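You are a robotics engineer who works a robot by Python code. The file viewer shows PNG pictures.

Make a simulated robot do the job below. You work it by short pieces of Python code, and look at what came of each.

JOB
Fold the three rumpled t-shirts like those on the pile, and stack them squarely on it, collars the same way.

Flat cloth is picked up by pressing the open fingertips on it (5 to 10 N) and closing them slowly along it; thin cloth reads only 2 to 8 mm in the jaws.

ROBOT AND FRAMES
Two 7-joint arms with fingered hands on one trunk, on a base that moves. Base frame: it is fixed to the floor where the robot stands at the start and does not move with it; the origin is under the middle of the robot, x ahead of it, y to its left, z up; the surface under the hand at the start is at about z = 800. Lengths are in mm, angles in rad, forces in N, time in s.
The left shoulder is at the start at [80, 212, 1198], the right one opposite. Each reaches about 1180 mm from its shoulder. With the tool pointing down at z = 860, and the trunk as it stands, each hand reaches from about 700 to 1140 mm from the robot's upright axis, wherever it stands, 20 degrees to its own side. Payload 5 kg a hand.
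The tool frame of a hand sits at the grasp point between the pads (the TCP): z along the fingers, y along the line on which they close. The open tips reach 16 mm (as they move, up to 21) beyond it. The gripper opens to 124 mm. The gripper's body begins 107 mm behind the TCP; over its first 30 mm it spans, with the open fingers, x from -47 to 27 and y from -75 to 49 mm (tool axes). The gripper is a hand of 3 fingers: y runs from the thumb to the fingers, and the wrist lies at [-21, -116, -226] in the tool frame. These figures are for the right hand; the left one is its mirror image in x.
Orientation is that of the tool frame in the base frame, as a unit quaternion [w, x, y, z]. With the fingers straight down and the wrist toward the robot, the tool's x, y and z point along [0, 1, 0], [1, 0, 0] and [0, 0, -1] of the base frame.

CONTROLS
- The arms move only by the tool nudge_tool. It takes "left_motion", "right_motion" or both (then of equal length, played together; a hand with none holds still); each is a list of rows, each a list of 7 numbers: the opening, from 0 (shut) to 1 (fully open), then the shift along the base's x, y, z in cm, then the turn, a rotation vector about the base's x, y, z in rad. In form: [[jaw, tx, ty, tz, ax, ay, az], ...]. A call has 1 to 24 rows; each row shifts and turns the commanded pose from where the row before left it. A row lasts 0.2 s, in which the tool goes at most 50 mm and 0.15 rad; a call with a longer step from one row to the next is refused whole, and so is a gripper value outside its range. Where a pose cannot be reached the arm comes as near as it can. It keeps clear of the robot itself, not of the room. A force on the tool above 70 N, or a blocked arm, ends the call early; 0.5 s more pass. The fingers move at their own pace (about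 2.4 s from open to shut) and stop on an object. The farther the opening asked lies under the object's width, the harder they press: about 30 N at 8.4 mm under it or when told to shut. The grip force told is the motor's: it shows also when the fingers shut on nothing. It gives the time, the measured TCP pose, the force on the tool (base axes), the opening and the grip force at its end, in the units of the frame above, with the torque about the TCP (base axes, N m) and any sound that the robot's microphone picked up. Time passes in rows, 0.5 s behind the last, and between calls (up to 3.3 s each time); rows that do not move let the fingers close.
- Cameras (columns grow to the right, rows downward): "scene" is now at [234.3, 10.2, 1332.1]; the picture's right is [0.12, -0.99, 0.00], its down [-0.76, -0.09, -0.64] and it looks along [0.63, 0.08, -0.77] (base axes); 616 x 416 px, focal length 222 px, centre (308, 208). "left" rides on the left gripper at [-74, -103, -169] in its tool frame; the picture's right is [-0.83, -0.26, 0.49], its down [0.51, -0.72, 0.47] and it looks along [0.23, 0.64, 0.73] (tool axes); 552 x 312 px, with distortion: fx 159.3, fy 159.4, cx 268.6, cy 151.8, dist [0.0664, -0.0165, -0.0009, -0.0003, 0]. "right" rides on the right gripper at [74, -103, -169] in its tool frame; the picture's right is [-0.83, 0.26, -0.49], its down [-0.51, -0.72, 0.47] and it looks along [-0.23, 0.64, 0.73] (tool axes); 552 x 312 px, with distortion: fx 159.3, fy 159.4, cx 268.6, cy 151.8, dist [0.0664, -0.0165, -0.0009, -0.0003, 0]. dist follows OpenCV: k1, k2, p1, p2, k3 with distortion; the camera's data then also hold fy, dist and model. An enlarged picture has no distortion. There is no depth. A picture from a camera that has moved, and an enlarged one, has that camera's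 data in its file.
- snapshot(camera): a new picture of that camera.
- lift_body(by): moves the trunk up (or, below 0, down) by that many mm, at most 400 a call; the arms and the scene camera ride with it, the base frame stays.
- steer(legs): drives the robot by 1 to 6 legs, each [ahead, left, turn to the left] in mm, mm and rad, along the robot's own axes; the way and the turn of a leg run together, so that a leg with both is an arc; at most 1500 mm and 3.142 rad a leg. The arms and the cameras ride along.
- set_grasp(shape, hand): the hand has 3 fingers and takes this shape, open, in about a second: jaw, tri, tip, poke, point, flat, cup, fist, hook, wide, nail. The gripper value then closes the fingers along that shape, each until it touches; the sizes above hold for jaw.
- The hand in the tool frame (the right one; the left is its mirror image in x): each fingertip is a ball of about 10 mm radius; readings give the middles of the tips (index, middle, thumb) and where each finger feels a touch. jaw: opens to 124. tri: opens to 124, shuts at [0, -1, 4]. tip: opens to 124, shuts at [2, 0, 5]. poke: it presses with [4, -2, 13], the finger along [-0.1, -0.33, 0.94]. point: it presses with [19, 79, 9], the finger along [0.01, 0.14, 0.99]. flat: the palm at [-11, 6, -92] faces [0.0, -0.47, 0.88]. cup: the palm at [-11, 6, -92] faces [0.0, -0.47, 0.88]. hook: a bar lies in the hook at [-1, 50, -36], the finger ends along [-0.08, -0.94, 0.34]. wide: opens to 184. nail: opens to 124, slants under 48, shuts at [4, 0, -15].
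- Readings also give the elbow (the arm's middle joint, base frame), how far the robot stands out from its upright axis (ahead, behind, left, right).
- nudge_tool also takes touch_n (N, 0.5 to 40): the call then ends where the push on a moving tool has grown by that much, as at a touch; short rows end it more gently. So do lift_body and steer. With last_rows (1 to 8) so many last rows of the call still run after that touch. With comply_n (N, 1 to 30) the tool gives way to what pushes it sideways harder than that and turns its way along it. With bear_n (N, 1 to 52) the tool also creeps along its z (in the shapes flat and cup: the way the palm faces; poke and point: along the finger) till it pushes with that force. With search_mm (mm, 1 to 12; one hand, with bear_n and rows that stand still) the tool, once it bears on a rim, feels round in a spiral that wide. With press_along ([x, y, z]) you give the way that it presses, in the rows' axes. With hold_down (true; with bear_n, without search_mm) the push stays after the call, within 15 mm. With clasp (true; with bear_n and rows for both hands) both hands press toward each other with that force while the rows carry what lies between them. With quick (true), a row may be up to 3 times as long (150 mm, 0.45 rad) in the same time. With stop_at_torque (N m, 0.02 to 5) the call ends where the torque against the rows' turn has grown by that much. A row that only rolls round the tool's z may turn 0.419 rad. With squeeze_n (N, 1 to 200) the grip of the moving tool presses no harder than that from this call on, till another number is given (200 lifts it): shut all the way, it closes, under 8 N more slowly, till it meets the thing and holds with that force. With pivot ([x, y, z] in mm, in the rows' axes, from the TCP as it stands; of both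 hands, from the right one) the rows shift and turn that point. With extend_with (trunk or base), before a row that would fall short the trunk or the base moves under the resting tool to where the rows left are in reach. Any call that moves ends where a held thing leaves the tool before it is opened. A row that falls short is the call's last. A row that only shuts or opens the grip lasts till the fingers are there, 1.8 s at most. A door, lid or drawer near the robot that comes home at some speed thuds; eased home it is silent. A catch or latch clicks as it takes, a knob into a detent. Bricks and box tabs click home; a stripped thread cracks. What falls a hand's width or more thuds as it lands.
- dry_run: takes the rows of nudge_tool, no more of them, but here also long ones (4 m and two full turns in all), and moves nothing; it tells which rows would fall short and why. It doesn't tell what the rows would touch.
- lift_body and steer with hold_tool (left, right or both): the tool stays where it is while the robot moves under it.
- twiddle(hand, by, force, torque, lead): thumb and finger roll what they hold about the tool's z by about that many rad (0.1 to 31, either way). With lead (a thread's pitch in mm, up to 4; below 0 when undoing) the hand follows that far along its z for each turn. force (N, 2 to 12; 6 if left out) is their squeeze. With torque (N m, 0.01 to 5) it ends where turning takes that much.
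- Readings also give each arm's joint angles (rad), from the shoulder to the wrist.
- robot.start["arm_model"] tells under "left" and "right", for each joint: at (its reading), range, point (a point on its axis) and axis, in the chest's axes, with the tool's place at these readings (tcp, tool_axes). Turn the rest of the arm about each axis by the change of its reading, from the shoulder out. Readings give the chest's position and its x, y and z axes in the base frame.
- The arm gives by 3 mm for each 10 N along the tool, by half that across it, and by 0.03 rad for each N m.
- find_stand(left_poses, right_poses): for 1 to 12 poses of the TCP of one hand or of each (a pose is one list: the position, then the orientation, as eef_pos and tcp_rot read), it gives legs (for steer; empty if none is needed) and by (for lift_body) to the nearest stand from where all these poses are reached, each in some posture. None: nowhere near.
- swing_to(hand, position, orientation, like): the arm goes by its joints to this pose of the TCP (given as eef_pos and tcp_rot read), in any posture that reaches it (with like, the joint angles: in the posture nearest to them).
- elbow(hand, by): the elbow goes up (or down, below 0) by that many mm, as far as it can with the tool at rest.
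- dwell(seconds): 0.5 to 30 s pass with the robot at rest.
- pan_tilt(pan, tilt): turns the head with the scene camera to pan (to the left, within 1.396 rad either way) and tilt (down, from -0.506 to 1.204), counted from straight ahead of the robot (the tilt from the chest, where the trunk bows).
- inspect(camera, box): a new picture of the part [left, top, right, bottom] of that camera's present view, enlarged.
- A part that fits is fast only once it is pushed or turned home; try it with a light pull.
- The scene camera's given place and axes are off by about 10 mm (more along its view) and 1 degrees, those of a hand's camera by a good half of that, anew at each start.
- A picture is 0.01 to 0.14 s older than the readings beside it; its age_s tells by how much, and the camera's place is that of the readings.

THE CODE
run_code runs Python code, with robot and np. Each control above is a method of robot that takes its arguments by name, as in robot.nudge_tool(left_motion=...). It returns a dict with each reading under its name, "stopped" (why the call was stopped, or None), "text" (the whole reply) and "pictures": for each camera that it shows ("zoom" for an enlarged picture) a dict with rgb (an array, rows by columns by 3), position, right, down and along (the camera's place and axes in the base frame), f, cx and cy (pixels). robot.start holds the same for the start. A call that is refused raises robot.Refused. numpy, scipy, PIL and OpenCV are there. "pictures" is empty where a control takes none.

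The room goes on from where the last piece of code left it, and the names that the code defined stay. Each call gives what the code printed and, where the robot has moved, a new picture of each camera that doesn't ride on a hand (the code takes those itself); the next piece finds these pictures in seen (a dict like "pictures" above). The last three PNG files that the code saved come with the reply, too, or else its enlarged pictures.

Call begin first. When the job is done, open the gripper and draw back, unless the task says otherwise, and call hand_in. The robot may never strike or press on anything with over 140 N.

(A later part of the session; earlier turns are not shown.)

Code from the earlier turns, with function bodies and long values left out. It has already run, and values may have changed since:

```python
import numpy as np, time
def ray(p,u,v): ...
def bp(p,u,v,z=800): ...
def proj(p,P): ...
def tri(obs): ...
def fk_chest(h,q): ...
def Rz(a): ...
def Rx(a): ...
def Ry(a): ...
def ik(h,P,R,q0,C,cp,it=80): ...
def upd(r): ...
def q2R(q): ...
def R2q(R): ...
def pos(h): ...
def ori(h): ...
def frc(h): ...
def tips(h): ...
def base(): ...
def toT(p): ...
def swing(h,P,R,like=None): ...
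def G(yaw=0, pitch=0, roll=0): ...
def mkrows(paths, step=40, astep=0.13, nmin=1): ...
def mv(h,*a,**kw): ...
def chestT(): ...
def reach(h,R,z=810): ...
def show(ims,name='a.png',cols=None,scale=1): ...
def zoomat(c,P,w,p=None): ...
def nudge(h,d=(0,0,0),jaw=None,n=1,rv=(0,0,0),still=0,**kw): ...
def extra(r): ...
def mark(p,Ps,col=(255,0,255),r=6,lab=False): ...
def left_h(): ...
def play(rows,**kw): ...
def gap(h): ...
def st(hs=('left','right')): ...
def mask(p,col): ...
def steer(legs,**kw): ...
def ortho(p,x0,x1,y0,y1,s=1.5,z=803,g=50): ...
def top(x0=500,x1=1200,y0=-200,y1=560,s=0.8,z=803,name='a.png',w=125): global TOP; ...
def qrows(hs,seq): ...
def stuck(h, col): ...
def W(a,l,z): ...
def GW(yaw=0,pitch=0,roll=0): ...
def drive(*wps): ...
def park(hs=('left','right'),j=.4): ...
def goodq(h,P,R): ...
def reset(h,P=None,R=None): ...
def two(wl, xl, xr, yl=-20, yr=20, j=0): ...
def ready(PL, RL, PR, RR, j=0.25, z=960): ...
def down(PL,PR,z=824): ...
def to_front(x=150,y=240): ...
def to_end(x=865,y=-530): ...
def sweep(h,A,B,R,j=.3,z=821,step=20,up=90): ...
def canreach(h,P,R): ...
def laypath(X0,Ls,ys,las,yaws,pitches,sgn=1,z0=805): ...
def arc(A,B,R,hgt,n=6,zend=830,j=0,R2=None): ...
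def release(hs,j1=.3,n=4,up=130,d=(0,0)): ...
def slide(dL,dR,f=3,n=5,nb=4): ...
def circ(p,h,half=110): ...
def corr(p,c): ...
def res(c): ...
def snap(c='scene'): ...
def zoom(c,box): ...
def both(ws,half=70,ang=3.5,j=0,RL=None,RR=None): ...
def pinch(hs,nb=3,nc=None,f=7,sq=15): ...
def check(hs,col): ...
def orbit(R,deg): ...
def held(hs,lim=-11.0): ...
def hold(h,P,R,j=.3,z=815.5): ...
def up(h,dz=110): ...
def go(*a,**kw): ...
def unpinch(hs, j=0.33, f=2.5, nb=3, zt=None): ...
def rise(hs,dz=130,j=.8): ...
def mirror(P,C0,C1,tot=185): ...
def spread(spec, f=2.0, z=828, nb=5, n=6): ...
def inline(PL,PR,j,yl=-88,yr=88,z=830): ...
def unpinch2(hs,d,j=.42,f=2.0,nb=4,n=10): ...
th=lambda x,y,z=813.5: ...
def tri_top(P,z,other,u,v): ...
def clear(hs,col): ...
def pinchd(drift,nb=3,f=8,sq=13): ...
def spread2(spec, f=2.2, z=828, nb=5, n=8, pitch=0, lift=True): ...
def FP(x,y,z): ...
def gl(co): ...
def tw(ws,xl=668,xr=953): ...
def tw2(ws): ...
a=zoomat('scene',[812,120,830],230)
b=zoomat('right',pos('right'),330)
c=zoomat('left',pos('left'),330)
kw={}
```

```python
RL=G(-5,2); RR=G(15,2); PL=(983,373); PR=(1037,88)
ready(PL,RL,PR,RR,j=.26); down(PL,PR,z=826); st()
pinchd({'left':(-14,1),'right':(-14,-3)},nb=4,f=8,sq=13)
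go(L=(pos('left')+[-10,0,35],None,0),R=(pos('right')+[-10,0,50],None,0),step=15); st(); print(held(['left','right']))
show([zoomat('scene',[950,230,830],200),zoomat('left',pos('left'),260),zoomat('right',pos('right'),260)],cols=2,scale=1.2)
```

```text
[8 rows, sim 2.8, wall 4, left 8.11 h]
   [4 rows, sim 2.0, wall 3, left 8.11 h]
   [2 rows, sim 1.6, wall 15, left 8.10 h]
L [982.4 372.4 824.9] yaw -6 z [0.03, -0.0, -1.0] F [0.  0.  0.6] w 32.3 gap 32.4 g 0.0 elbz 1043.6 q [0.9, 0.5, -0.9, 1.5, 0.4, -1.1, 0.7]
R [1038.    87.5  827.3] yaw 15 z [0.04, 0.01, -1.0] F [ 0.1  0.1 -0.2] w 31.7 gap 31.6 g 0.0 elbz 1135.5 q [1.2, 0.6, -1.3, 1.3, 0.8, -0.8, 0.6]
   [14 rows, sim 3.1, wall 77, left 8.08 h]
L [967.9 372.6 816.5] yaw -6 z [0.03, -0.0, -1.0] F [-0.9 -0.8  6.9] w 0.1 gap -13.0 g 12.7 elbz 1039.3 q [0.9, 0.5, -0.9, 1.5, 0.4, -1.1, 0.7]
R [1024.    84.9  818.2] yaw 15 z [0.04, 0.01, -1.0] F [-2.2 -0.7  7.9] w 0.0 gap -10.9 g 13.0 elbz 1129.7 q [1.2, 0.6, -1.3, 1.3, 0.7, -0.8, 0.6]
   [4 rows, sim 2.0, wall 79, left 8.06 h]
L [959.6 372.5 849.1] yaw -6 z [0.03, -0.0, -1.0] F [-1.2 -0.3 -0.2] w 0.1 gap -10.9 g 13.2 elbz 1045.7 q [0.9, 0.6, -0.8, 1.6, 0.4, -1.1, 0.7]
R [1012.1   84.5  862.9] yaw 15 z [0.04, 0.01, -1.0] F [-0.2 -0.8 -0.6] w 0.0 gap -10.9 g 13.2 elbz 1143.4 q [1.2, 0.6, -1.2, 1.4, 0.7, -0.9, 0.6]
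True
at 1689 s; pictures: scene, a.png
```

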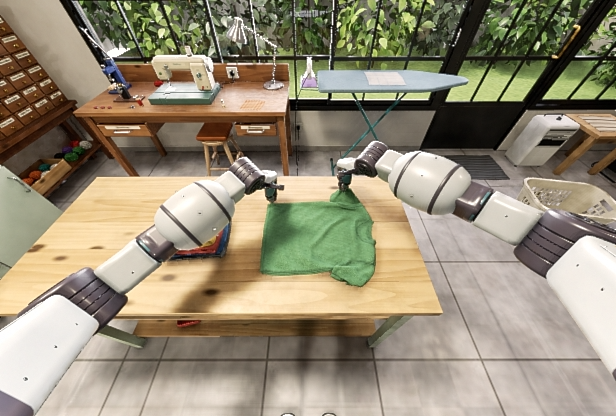

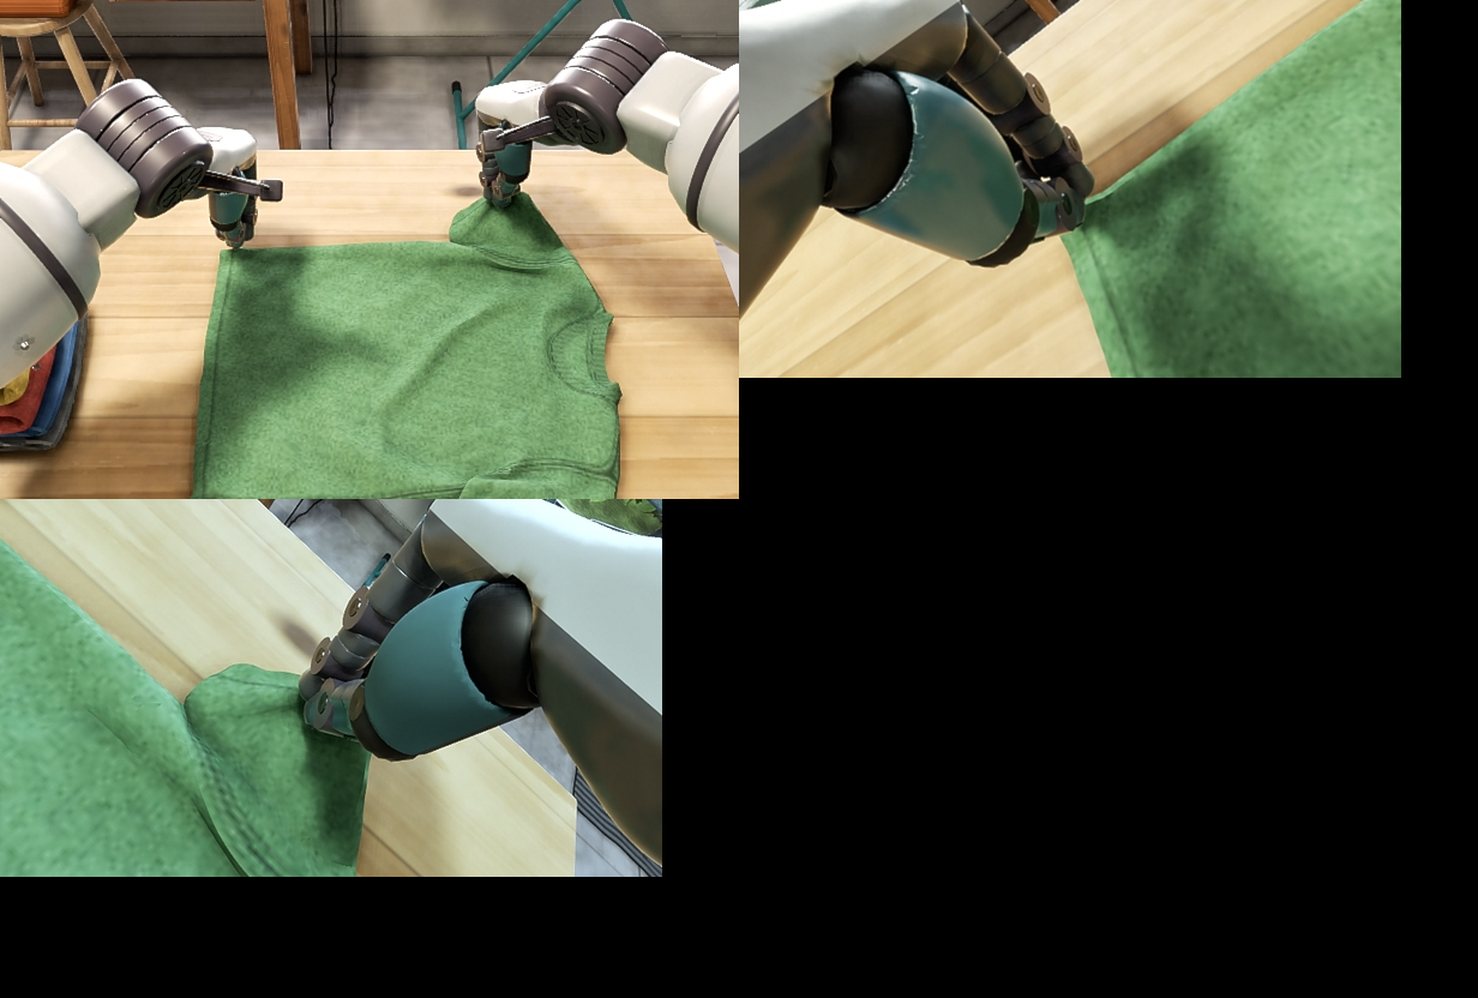

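```python
go(L=([965,373,900],G(-5,-4),.21),R=([1010,85,900],G(15,-2),.24),step=30)
top(880,1080,-40,440,0.5,806,name='b.png')
```

```text
[2 rows, sim 4.4, wall 147, left 8.01 h]
top: X=1080-0.50*row, Y=440-0.50*col
at 1693 s; pictures: scene, b.png
```

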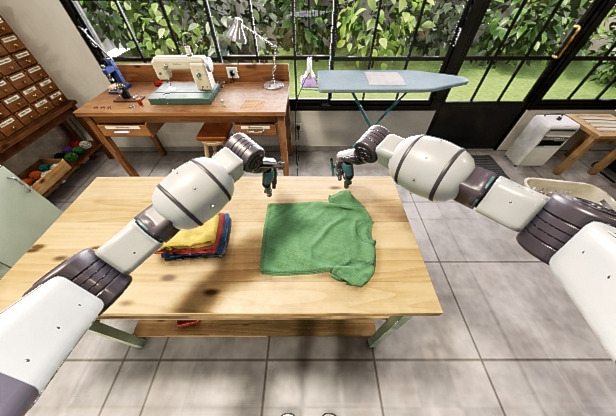

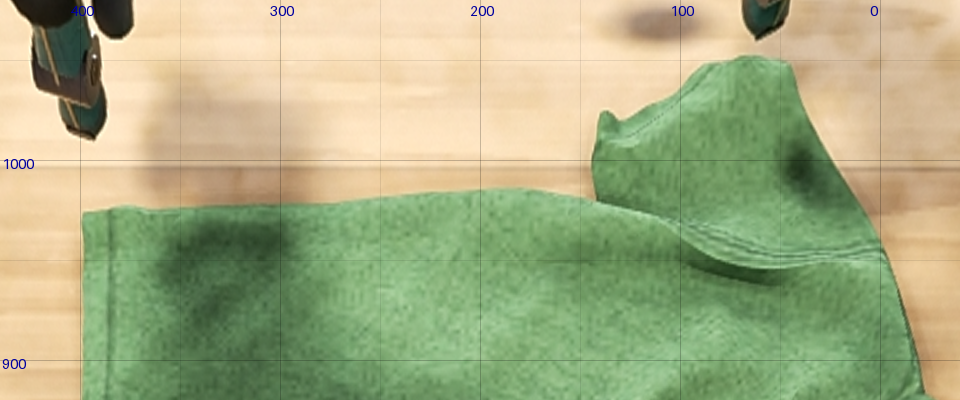

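```python
go(L=([952,373,870],G(-3,-2),.19),R=([1013,76,870],G(10,-1),.24),step=30)
go(L=([952,373,824],None,None),R=([1013,76,826],None,None),step=25); st(); print(np.array(tips('left')),np.array(tips('right')))
pinchd({'left':(-8,0),'right':(-8,-1)},nb=4,f=8,sq=14)
go(L=(pos('left')+[-8,0,28],None,0),R=(pos('right')+[-10,0,50],None,0),step=17); st(); print(held(['left','right']))
show([zoomat('scene',[950,230,830],200),zoomat('left',pos('left'),260),zoomat('right',pos('right'),260)],cols=2,scale=1.2)
```

```text
[2 rows, sim 1.0, wall 5, left 8.00 h]
   [2 rows, sim 1.6, wall 22, left 7.99 h]
L [953.6 373.5 823. ] yaw -3 z [-0.03, -0.0, -1.0] F [0.4 0.5 0.1] w 24.4 gap 26.1 g 0.1 elbz 1039.6 q [0.9, 0.5, -0.9, 1.5, 0.4, -1.2, 0.7]
R [1015.    76.1  824.8] yaw 10 z [-0.02, -0.0, -1.0] F [-0.3 -0.8  0. ] w 27.9 gap 28.9 g 0.0 elbz 1136.8 q [1.2, 0.6, -1.3, 1.4, 0.7, -0.9, 0.7]
[[975.3 364.  817.6]
 [976.9 388.  817.4]
 [929.8 375.  820.7]] [[1036.7   89.2  818.6]
 [1040.7   64.4  819.5]
 [ 989.8   71.1  821.3]]
   [13 rows, sim 3.1, wall 64, left 7.98 h]
   > left_touch: [-, [9.9, 2.0, 17.1], -]
L [943.4 372.1 817.3] yaw -3 z [-0.03, -0.01, -1.0] F [-0.1 -0.3  5.2] w 0.0 gap -10.5 g 14.0 elbz 1035.4 q [0.8, 0.5, -0.9, 1.6, 0.4, -1.2, 0.7]
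R [1007.4   76.6  816.6] yaw 10 z [-0.02, -0.0, -1.0] F [-0.4  0.8  6.3] w 0.2 gap -2.3 g 14.5 elbz 1133.8 q [1.2, 0.6, -1.3, 1.4, 0.7, -0.9, 0.7]
   [3 rows, sim 1.8, wall 51, left 7.96 h]
!! off right [-2.5 -0.8 -5.4]
L [936.  373.2 839.9] yaw -3 z [-0.03, -0.0, -1.0] F [-0.7  0.3  0.6] w 0.0 gap -10.2 g 14.1 elbz 1041.6 q [0.8, 0.6, -0.8, 1.6, 0.4, -1.2, 0.7]
R [994.9  75.8 861.2] yaw 10 z [-0.02, -0.0, -1.0] F [-1.   0.4 -0.1] w 0.2 gap -2.3 g 14.1 elbz 1145.1 q [1.2, 0.6, -1.2, 1.5, 0.7, -1.0, 0.7]
True
at 1701 s; pictures: scene, a.png
```

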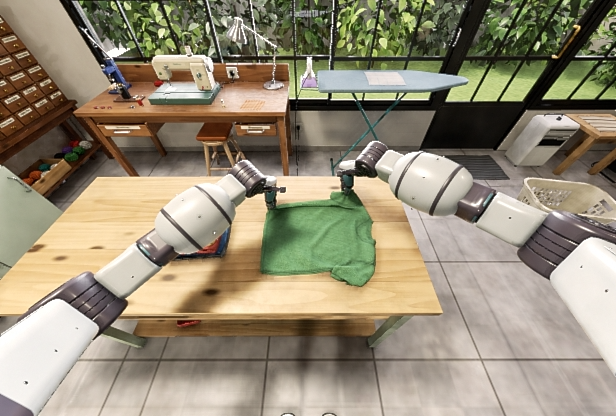

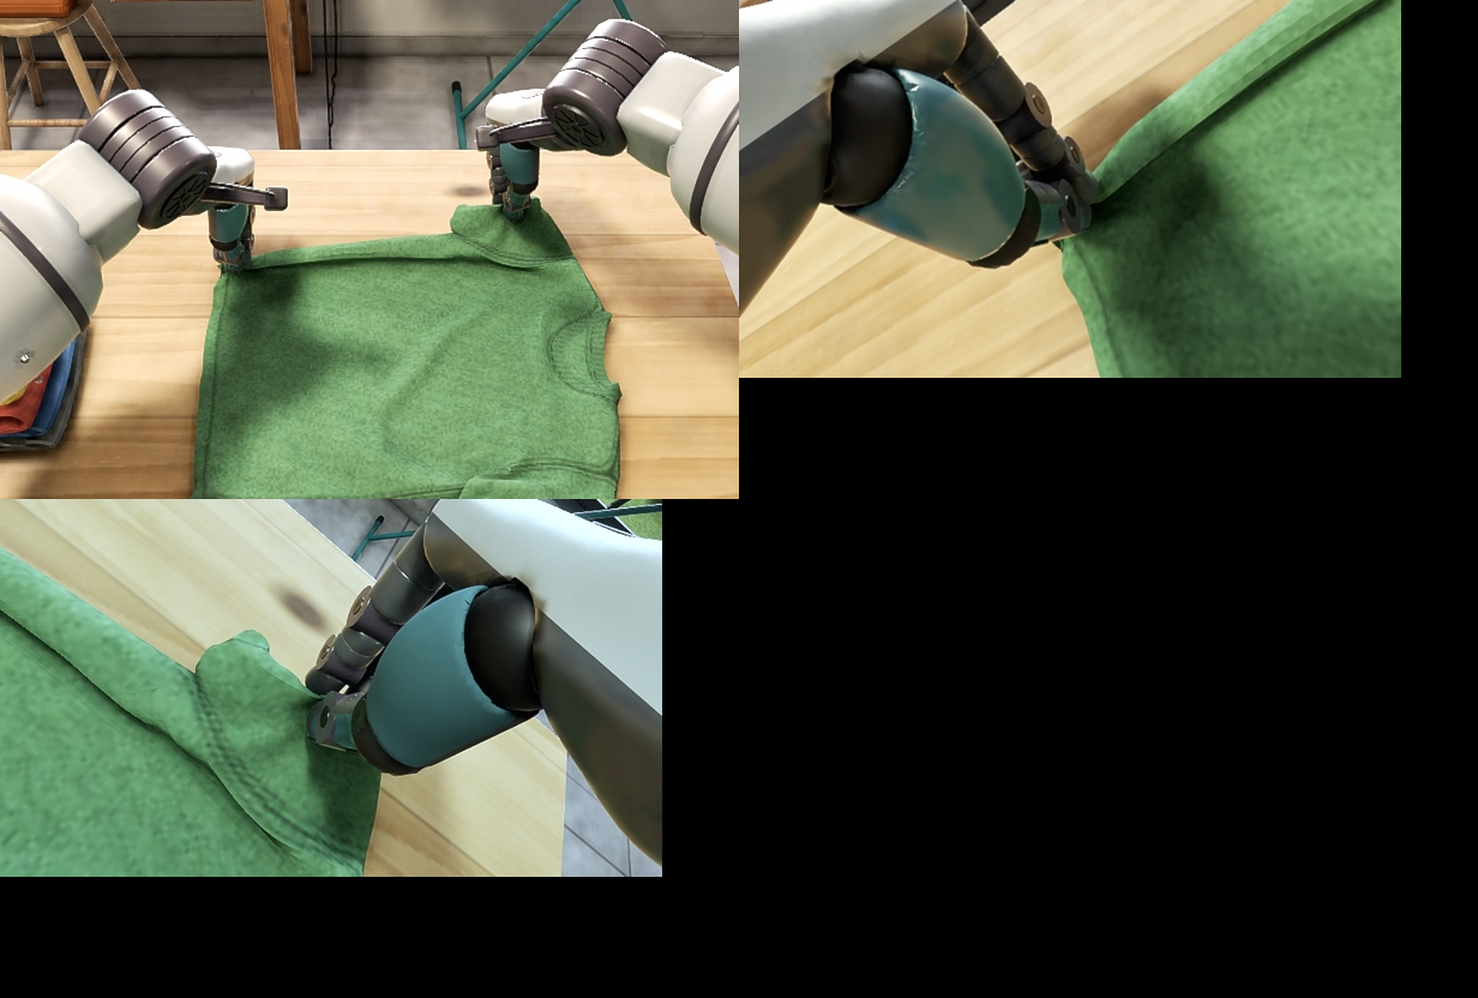

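```python
go(L=([918,373,862],G(-3,8),0),R=([955,78,900],G(8,8),0),step=22); st()
show([zoomat('scene',[930,230,830],200),zoomat('left',pos('left'),220),zoomat('scene',pos('left'),60)],cols=2,scale=1.2)
```

```text
[3 rows, sim 5.0, wall 125, left 7.92 h]
L [917.4 371.6 864.1] yaw -3 z [0.13, -0.0, -0.99] F [-0.1 -0.   0. ] w 0.0 gap -10.2 g 13.7 elbz 1030.2 q [0.8, 0.6, -0.8, 1.8, 0.3, -1.2, 0.8]
R [956.9  78.  899.6] yaw 8 z [0.14, 0.02, -0.99] F [-0.3 -0.5  0.3] w 0.2 gap -2.3 g 14.1 elbz 1142.4 q [1.1, 0.8, -1.2, 1.7, 0.5, -1.0, 1.0]
at 1706 s; pictures: scene, a.png
```

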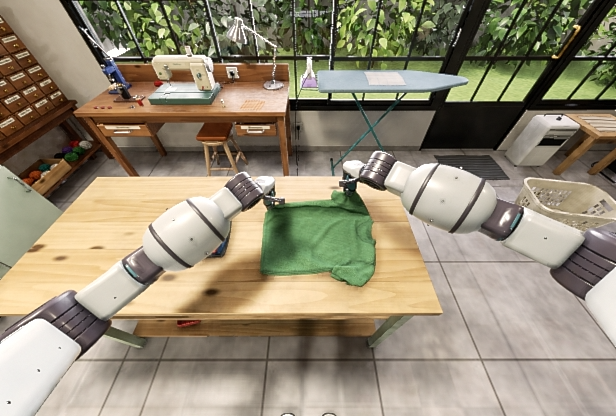

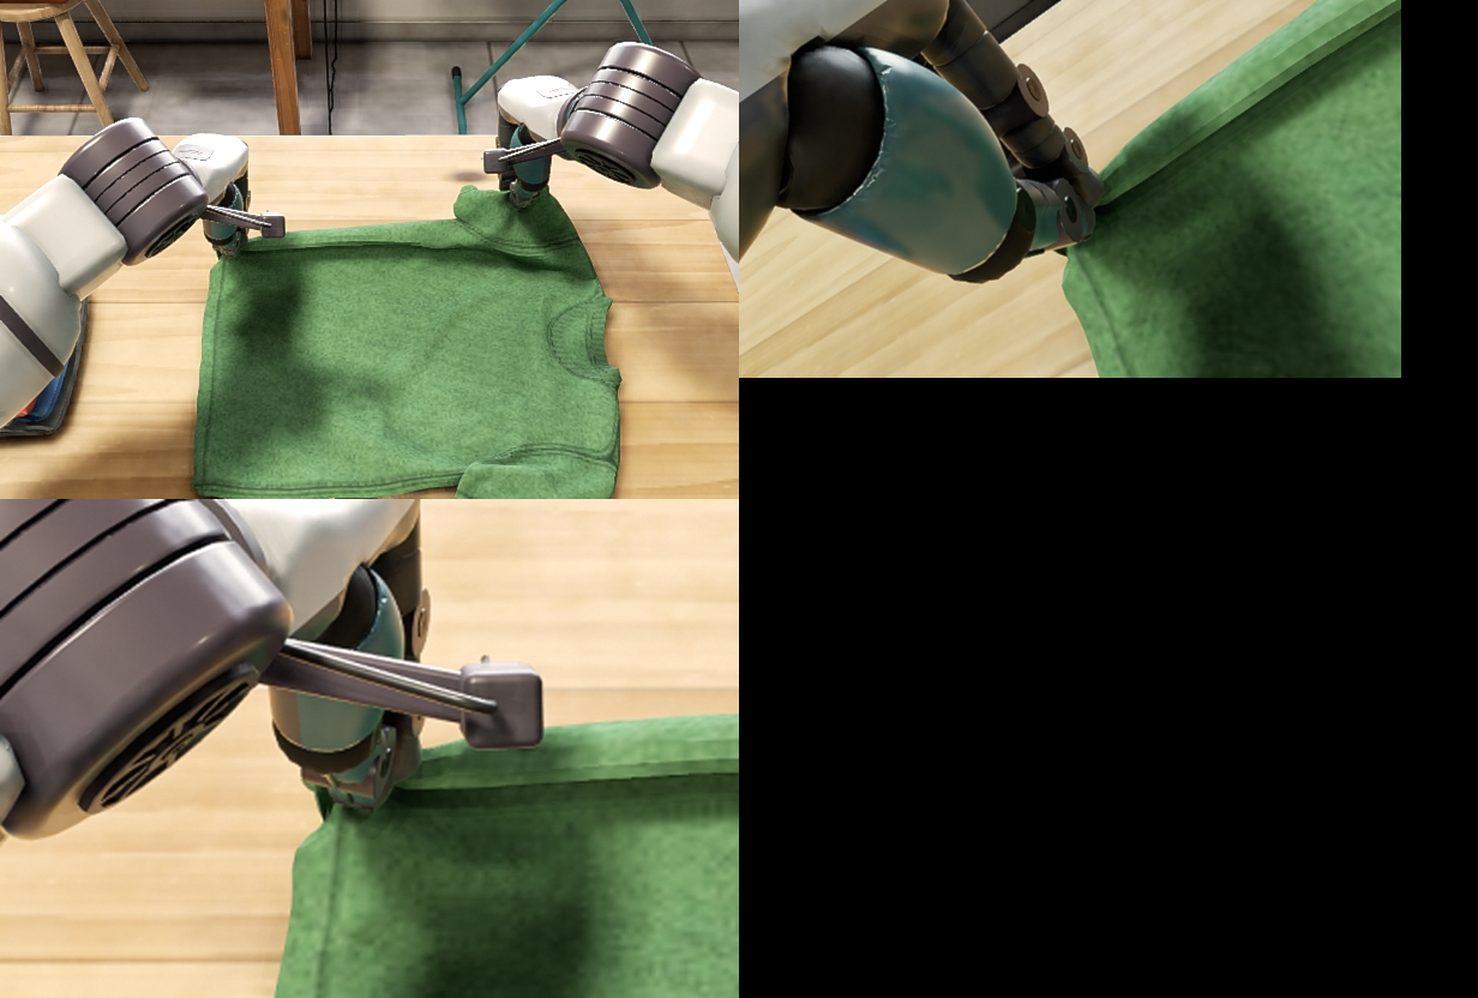

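```python
go(L=[([900,373,868],G(-3,14),0),([882,373,858],G(-3,20),0),([868,373,838],G(-3,25),0)],R=[([905,80,918],G(6,14),0),([850,82,895],G(4,20),0),([810,84,845],G(2,25),0)],step=25); st()
top(700,1000,-60,460,0.5,812)
```

```text
[9 rows, sim 2.4, wall 56, left 7.89 h]
L [869.  375.3 836. ] yaw -3 z [0.42, -0.02, -0.91] F [1.  0.1 0.2] w 0.0 gap -10.2 g 14.1 elbz 992.0 q [0.5, 0.7, -0.8, 1.9, -0.2, -0.9, 1.1]
R [810.1  82.2 847.1] yaw 2 z [0.42, 0.02, -0.91] F [0.2 0.1 0.1] w 0.2 gap -2.3 g 13.8 elbz 1077.2 q [0.7, 0.9, -1.2, 2.1, -0.3, -1.1, 1.4]
top: X=1000-0.50*row, Y=460-0.50*col
at 1708 s; pictures: scene, a.png
```

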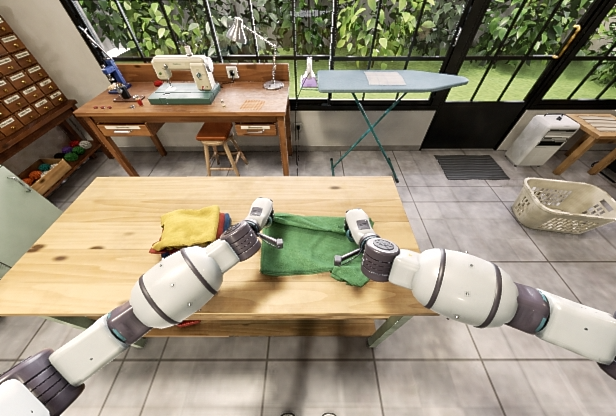

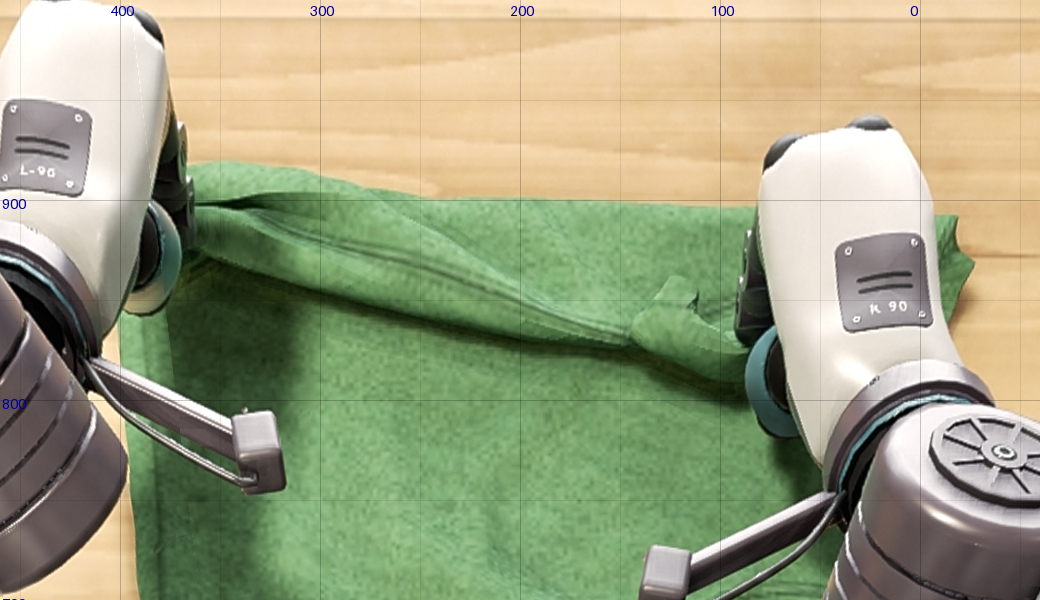

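```python
go(L=[([850,373,836],G(-3,25),0)],R=[([816,84,836],G(2,25),0)],step=12); st()
kw={}
for h,k in(('left','L'),('right','R')):
    P=pos(h); kw[k]=[(P+[-4,0,2],None,.1),(P+[-9,0,4],None,.2),(P+[-14,0,7],None,.3),(P+[-20,0,10],None,.4),(P+[-28,0,22],None,.5),(P+[-35,0,45],None,.6),(P+[-40,0,90],None,.7),(P+[-40,0,150],None,.8)]
go(step=48,**kw)
print(clear(['left','right'],'green'))
top(580,980,-60,460,0.5,810)
```

```text
[2 rows, sim 1.6, wall 26, left 7.88 h]
L [849.7 371.9 836.7] yaw -3 z [0.42, -0.03, -0.91] F [ 1.5  0.7 -1.2] w 0.0 gap -10.2 g 14.1 elbz 992.7 q [0.5, 0.7, -0.8, 2.0, -0.2, -0.9, 1.1]
R [814.5  85.7 834.9] yaw 2 z [0.42, 0.02, -0.91] F [-0.8 -0.2  0.1] w 0.2 gap -2.3 g 14.6 elbz 1070.4 q [0.7, 0.8, -1.2, 2.0, -0.3, -1.1, 1.4]
   [9 rows, sim 2.3, wall 30, left 7.87 h]
   [6 rows, sim 1.7, wall 8, left 7.87 h]
True
top: X=980-0.50*row, Y=460-0.50*col
at 1714 s; pictures: scene, a.png
```

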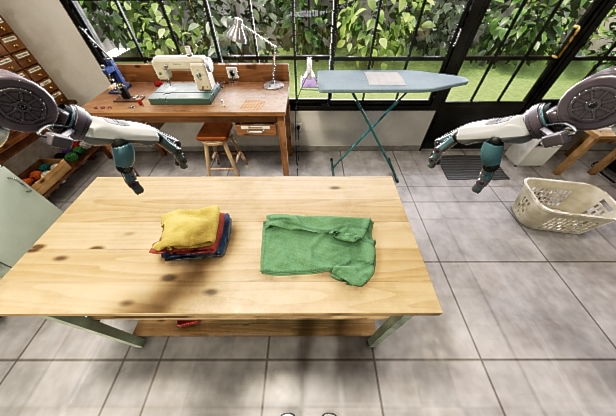

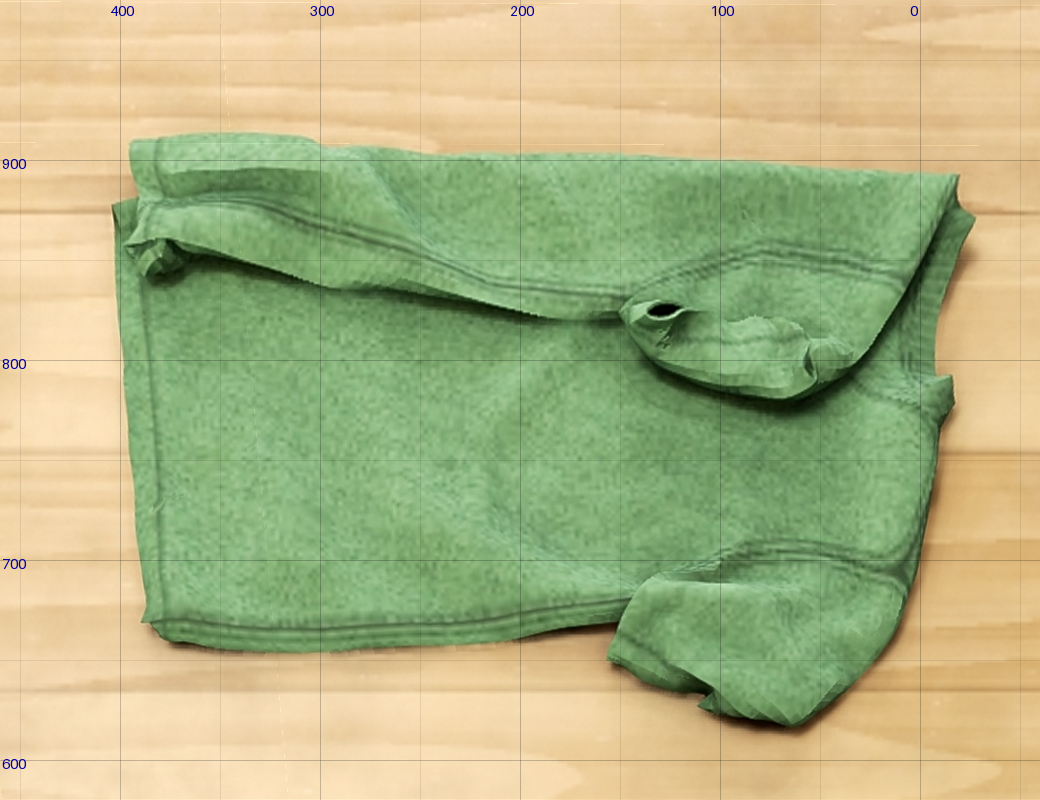

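```python
a=zoomat('scene',[865,360,815],60); a2=zoomat('scene',[820,85,815],70)
go(L=([880,490,960],G(-75,10),.9),R=([840,-70,950],G(75,10),.9),step=48)
b=zoomat('left',[870,370,812],120); c=zoomat('right',[820,85,815],140)
show([a,b,a2,c],cols=2,scale=1.3)
```

```text
[6 rows, sim 2.3, wall 3, left 7.86 h]
at 1716 s; pictures: scene, a.png
```

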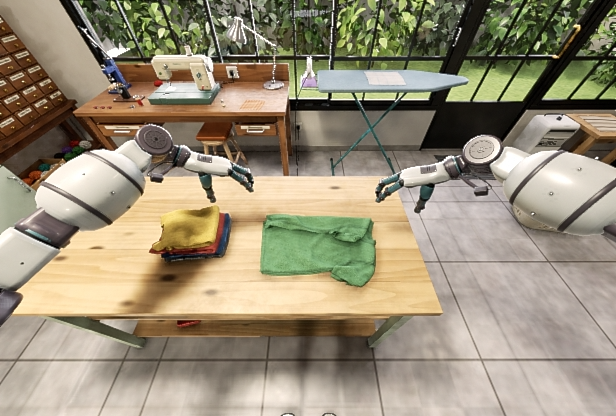

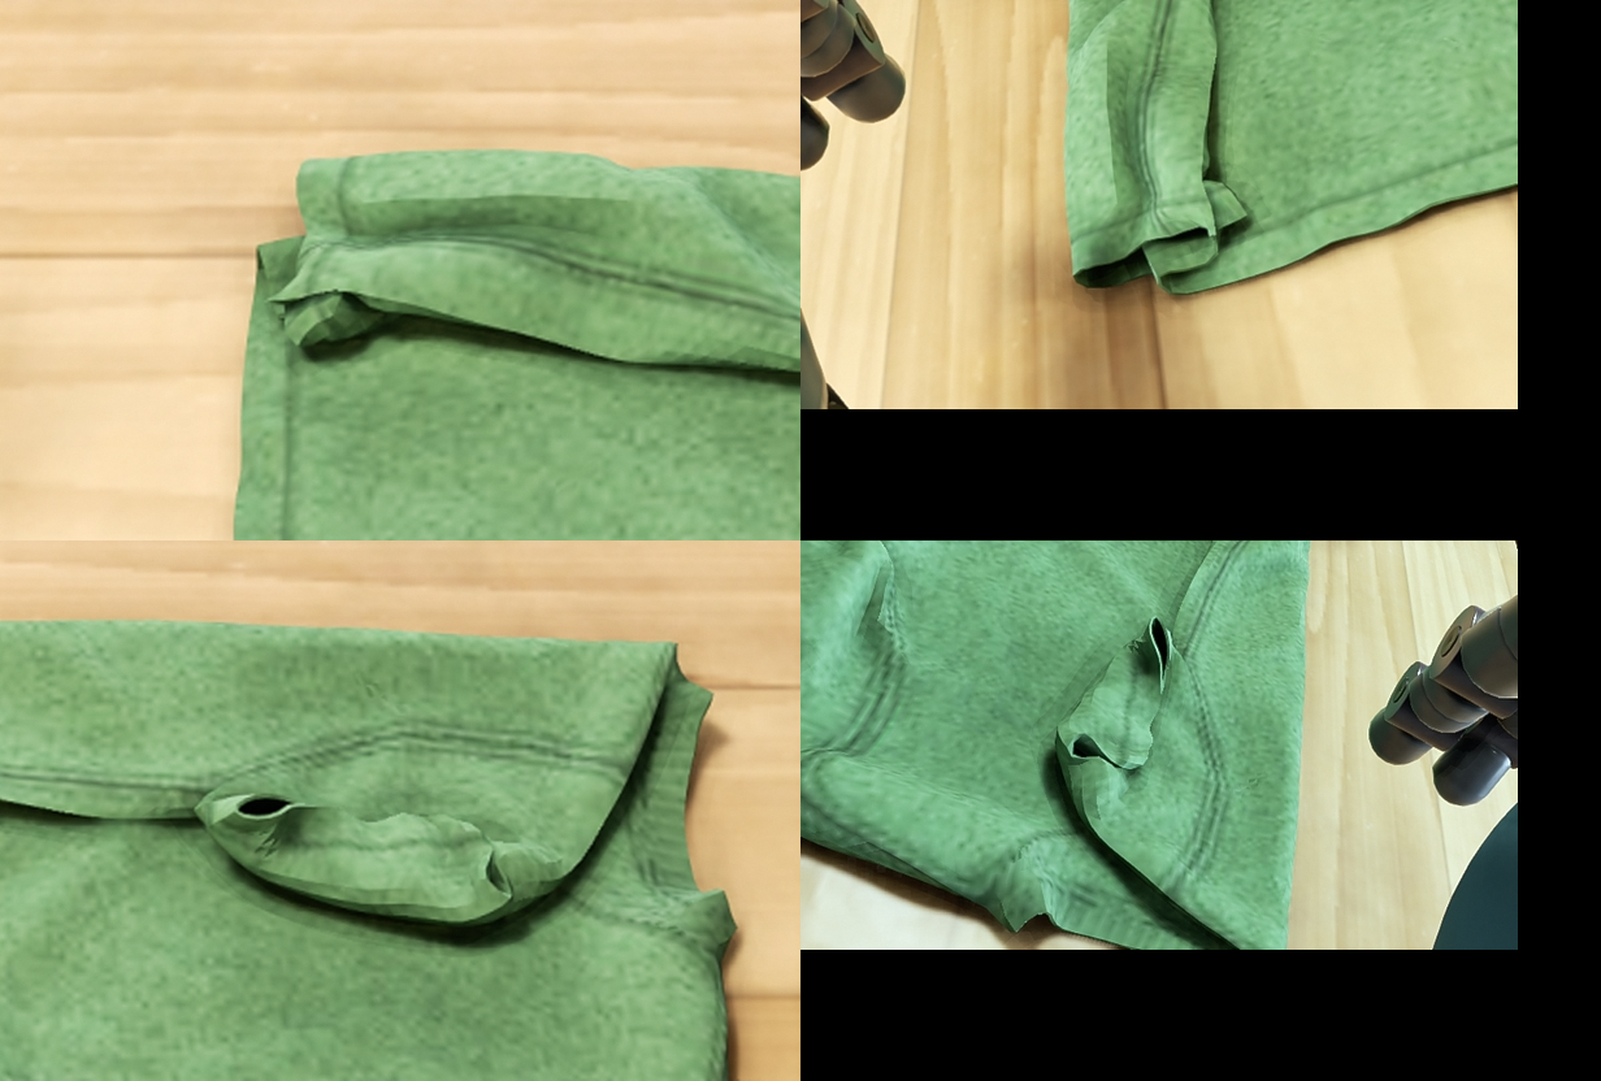

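```python
go(L=(W(600,380,1120),GW(-35),.8),R=([850,60,1020],G(10),.3),step=48)
spread2({'right':((834,90),(750,92),(878,82),(887,82))},f=2.5,z=829,pitch=-3,n=10)
mv('right',(W(600,-380,1120),GW(35),.8),step=48)
drive((90,230,0))
top(580,980,-60,460,0.5,810)
```

```text
[9 rows, sim 3.0, wall 4, left 7.85 h]
   [6 rows, sim 1.6, wall 2, left 7.85 h]
   [2 rows, sim 0.9, wall 3, left 7.85 h]
   [16 rows, sim 3.7, wall 42, left 7.84 h]
R [817.5  86.7 820.3] yaw -5 z [-0.05, -0.0, -1.0] F [-1.2 -0.   2.4] w 110.4 gap 112.7 g 0.1 elbz 1114.4 q [1.0, 0.8, -1.3, 1.9, 0.4, -1.3, 1.3]
   [3 rows, sim 1.2, wall 7, left 7.84 h]
   [7 rows, sim 2.6, wall 3, left 7.84 h]
   [steer sim 1.8 wall 2] [ 95.6 227.4   0.5]
top: X=980-0.50*row, Y=460-0.50*col
at 1731 s; pictures: scene, a.png
```

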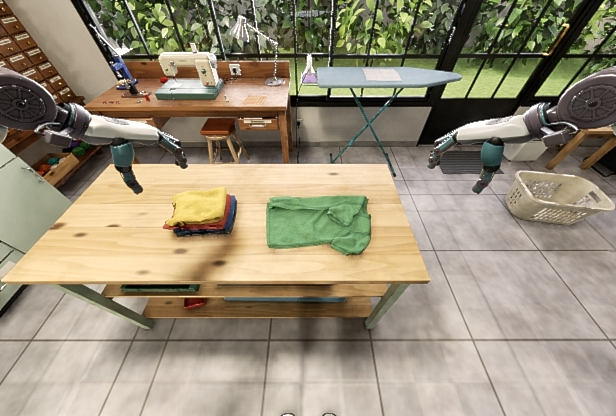

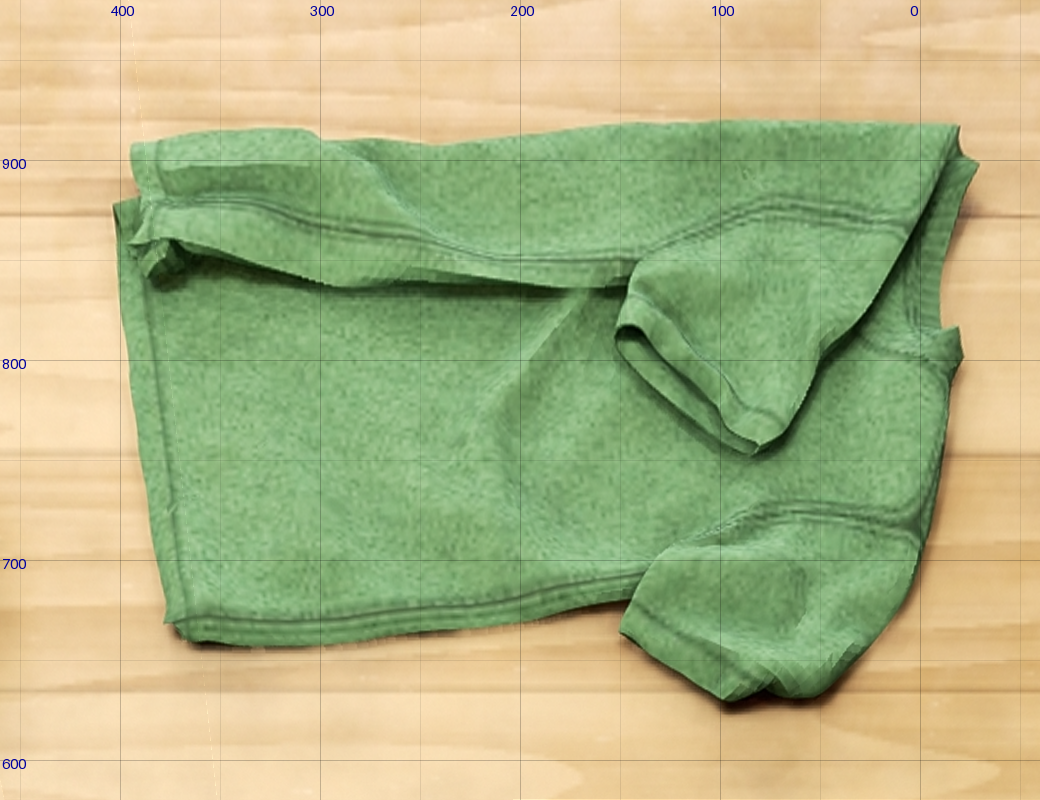

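```python
mv('right',([830,20,1020],G(5),.45),step=48)
spread2({'right':((788,26),(785,26),(866,32),(903,32))},f=2.5,z=828,pitch=3,n=7)
mv('right',(W(600,-380,1120),GW(35),.8),step=48)
top(580,980,-60,460,0.5,810)
```

```text
[6 rows, sim 2.2, wall 3, left 7.83 h]
   [4 rows, sim 1.9, wall 2, left 7.83 h]
   [2 rows, sim 0.8, wall 2, left 7.83 h]
   [13 rows, sim 3.1, wall 23, left 7.82 h]
R [842.4  28.8 817.8] yaw 3 z [0.05, 0.0, -1.0] F [-0.   0.1  1.9] w 99.0 gap 103.4 g 0.0 elbz 1122.8 q [1.0, 0.8, -1.2, 1.6, 0.5, -1.0, 1.0]
   [3 rows, sim 1.4, wall 6, left 7.82 h]
   [7 rows, sim 2.5, wall 2, left 7.82 h]
top: X=980-0.50*row, Y=460-0.50*col
at 1743 s; pictures: scene, a.png
```

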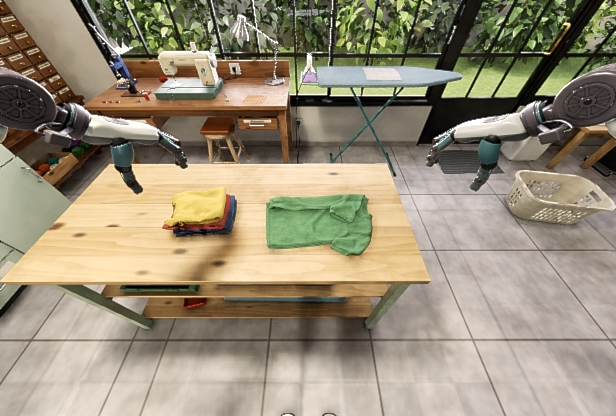

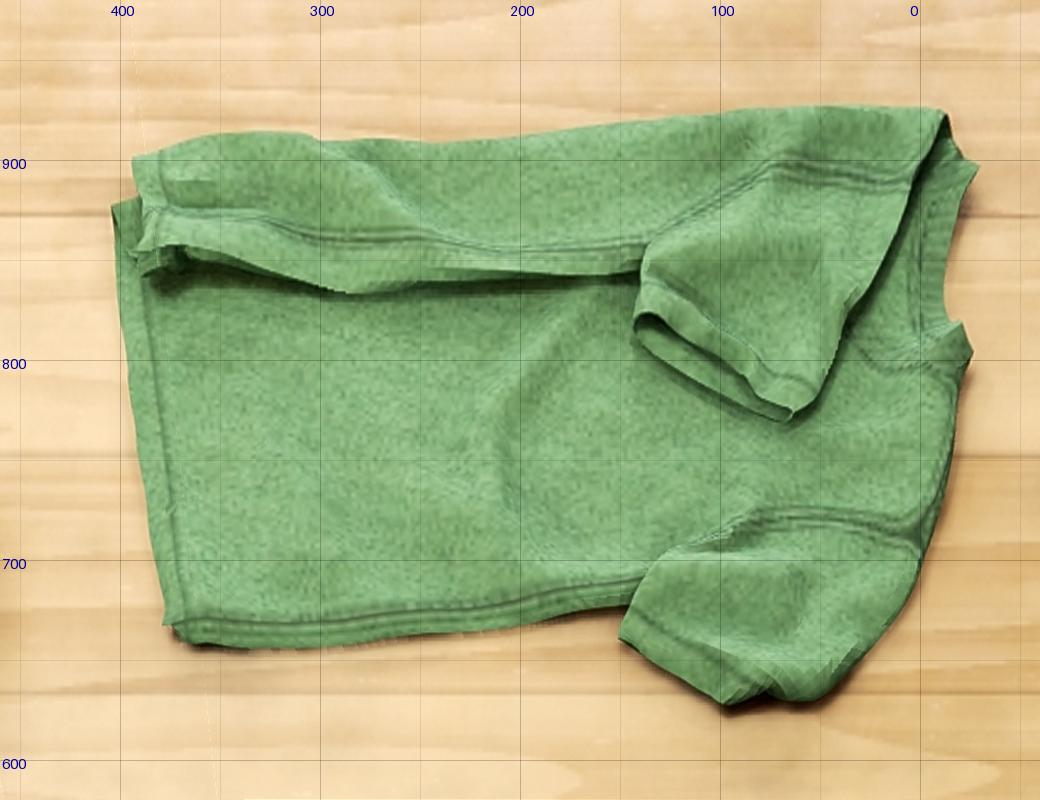

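```python
RL=G(3,3); RR=G(0,2); PL=(689,350); PR=(666,88)
ready(PL,RL,PR,RR,j=.26); down(PL,PR,z=825); st(); print(np.array(tips('left')),np.array(tips('right')))
pinchd({'left':(11,1),'right':(10,0)},nb=5,f=9,sq=14)
go(L=(pos('left')+[8,0,32],None,0),R=(pos('right')+[14,0,55],None,0),step=19); st(); print(held(['left','right']))
show([zoomat('scene',[720,230,830],220),zoomat('left',pos('left'),220),zoomat('right',pos('right'),260)],cols=2,scale=1.2)
```

```text
[6 rows, sim 2.4, wall 4, left 7.81 h]
   [4 rows, sim 2.0, wall 2, left 7.81 h]
   [2 rows, sim 0.9, wall 3, left 7.81 h]
L [688.8 350.2 824.7] yaw 3 z [0.05, -0.0, -1.0] F [-0.2  0.   0.3] w 31.7 gap 32.6 g 0.1 elbz 1036.7 q [0.7, 0.7, -1.0, 2.0, 0.2, -1.3, 1.2]
R [667.1  89.3 825. ] yaw 0 z [0.03, -0.0, -1.0] F [-0.2  0.4 -0.2] w 33.3 gap 32.3 g 0.0 elbz 1118.3 q [1.0, 0.9, -1.3, 2.1, 0.3, -1.2, 1.3]
[[715.2 343.9 821.9]
 [714.4 367.8 821. ]
 [662.2 348.7 820.8]] [[692.4  98.4 821.3]
 [693.4  73.4 820.6]
 [640.1  88.2 821.3]]
   [15 rows, sim 3.1, wall 33, left 7.80 h]
   > left_touch: [-, -, [-4.0, -19.2, 17.5]]
L [698.7 350.3 817.8] yaw 3 z [0.05, 0.0, -1.0] F [-0.8  0.3  7.4] w 0.0 gap -4.1 g 13.7 elbz 1036.1 q [0.7, 0.7, -1.0, 2.0, 0.2, -1.3, 1.1]
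R [675.7  89.1 817.8] yaw 0 z [0.03, 0.0, -1.0] F [-2.2  0.6  8.4] w 0.0 gap -6.1 g 13.8 elbz 1117.5 q [1.0, 0.9, -1.3, 2.0, 0.3, -1.2, 1.3]
   [3 rows, sim 1.1, wall 16, left 7.80 h]
L [708.2 351.1 847.4] yaw 3 z [0.05, 0.0, -1.0] F [-1.3  0.2  0.4] w 0.0 gap -4.1 g 14.8 elbz 1041.8 q [0.7, 0.7, -1.0, 2.0, 0.2, -1.3, 1.1]
R [690.9  87.1 868. ] yaw 0 z [0.03, -0.0, -1.0] F [-0.  -0.3 -0.6] w 0.0 gap -6.1 g 14.2 elbz 1136.5 q [1.0, 0.9, -1.3, 2.1, 0.4, -1.3, 1.3]
True
at 1752 s; pictures: scene, a.png
```

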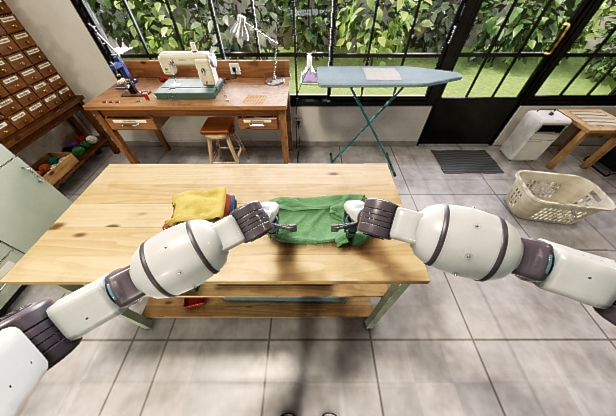

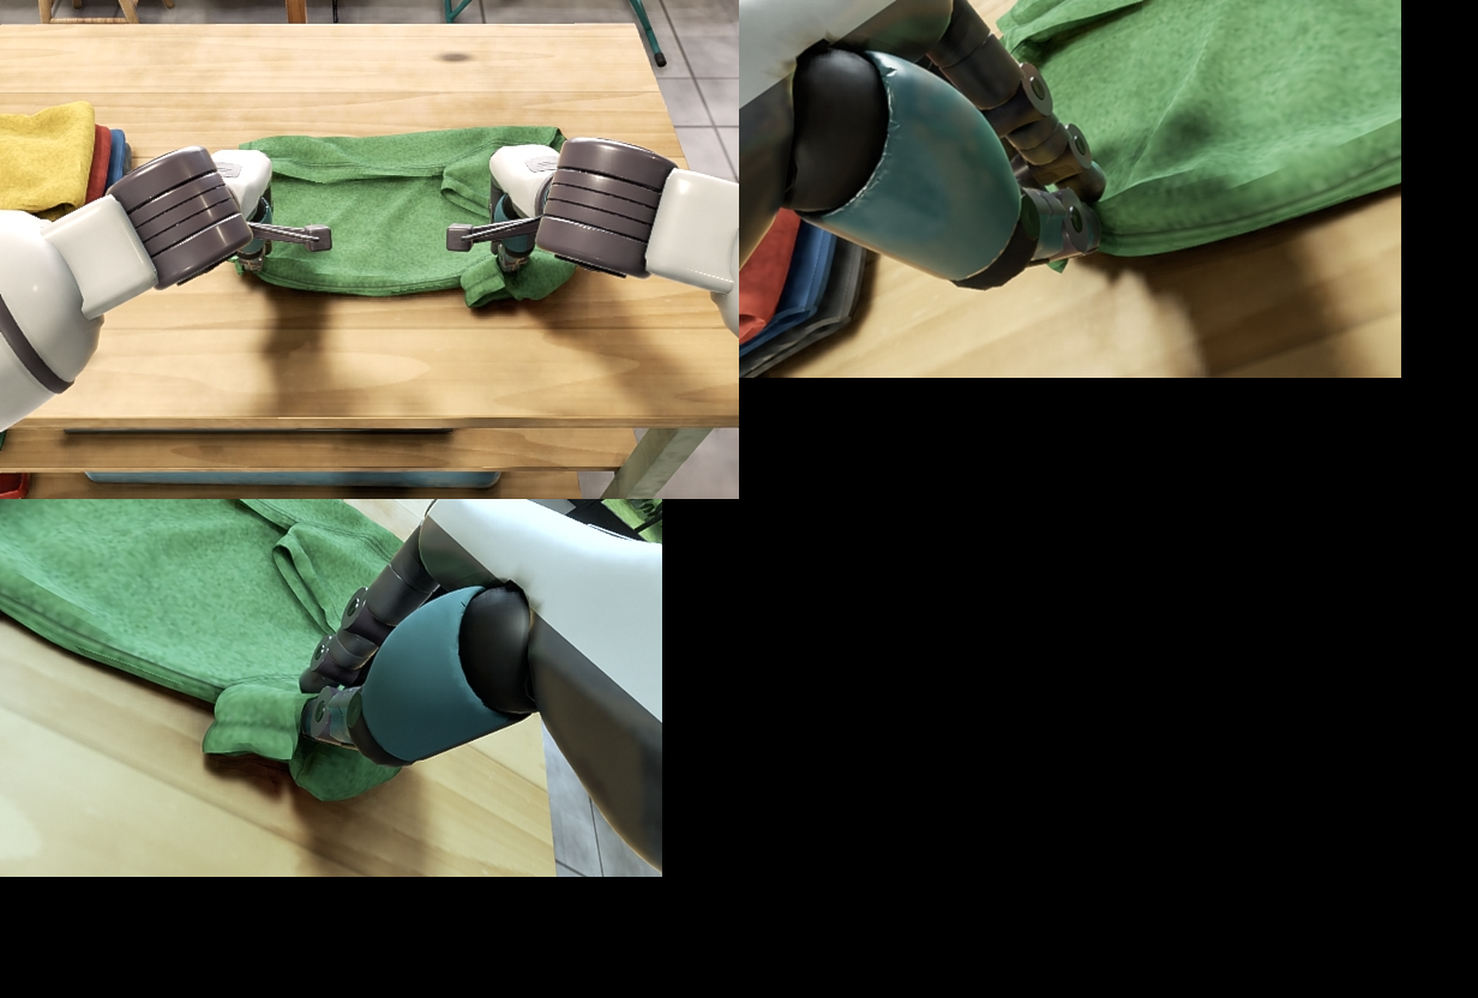

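```python
go(L=[([728,352,868],G(3,-4),0),([752,354,862],G(3,-10),0),([770,355,842],G(3,-14),0)],R=[([735,88,910],G(2,-4),0),([785,91,900],G(3,-10),0),([818,93,858],G(3,-14),0)],step=25); st()
top(680,960,-60,440,0.5,810)
show([zoomat('left',pos('left'),320),zoomat('right',pos('right'),320)],'b.png',cols=2,scale=1.2)
```

```text
[9 rows, sim 5.7, wall 74, left 7.77 h]
L [770.4 354.9 840.9] yaw 3 z [-0.23, -0.01, -0.97] F [-0.2  0.1  1. ] w 0.0 gap -4.3 g 14.2 elbz 1060.7 q [0.9, 0.6, -1.0, 1.7, 0.6, -1.4, 0.9]
R [818.   94.6 859. ] yaw 3 z [-0.24, -0.02, -0.97] F [-1.  -0.6  0.4] w 0.0 gap -6.1 g 14.2 elbz 1150.1 q [1.2, 0.7, -1.3, 1.6, 0.8, -1.2, 0.9]
top: X=960-0.50*row, Y=440-0.50*col
at 1759 s; pictures: scene, a.png, b.png
```

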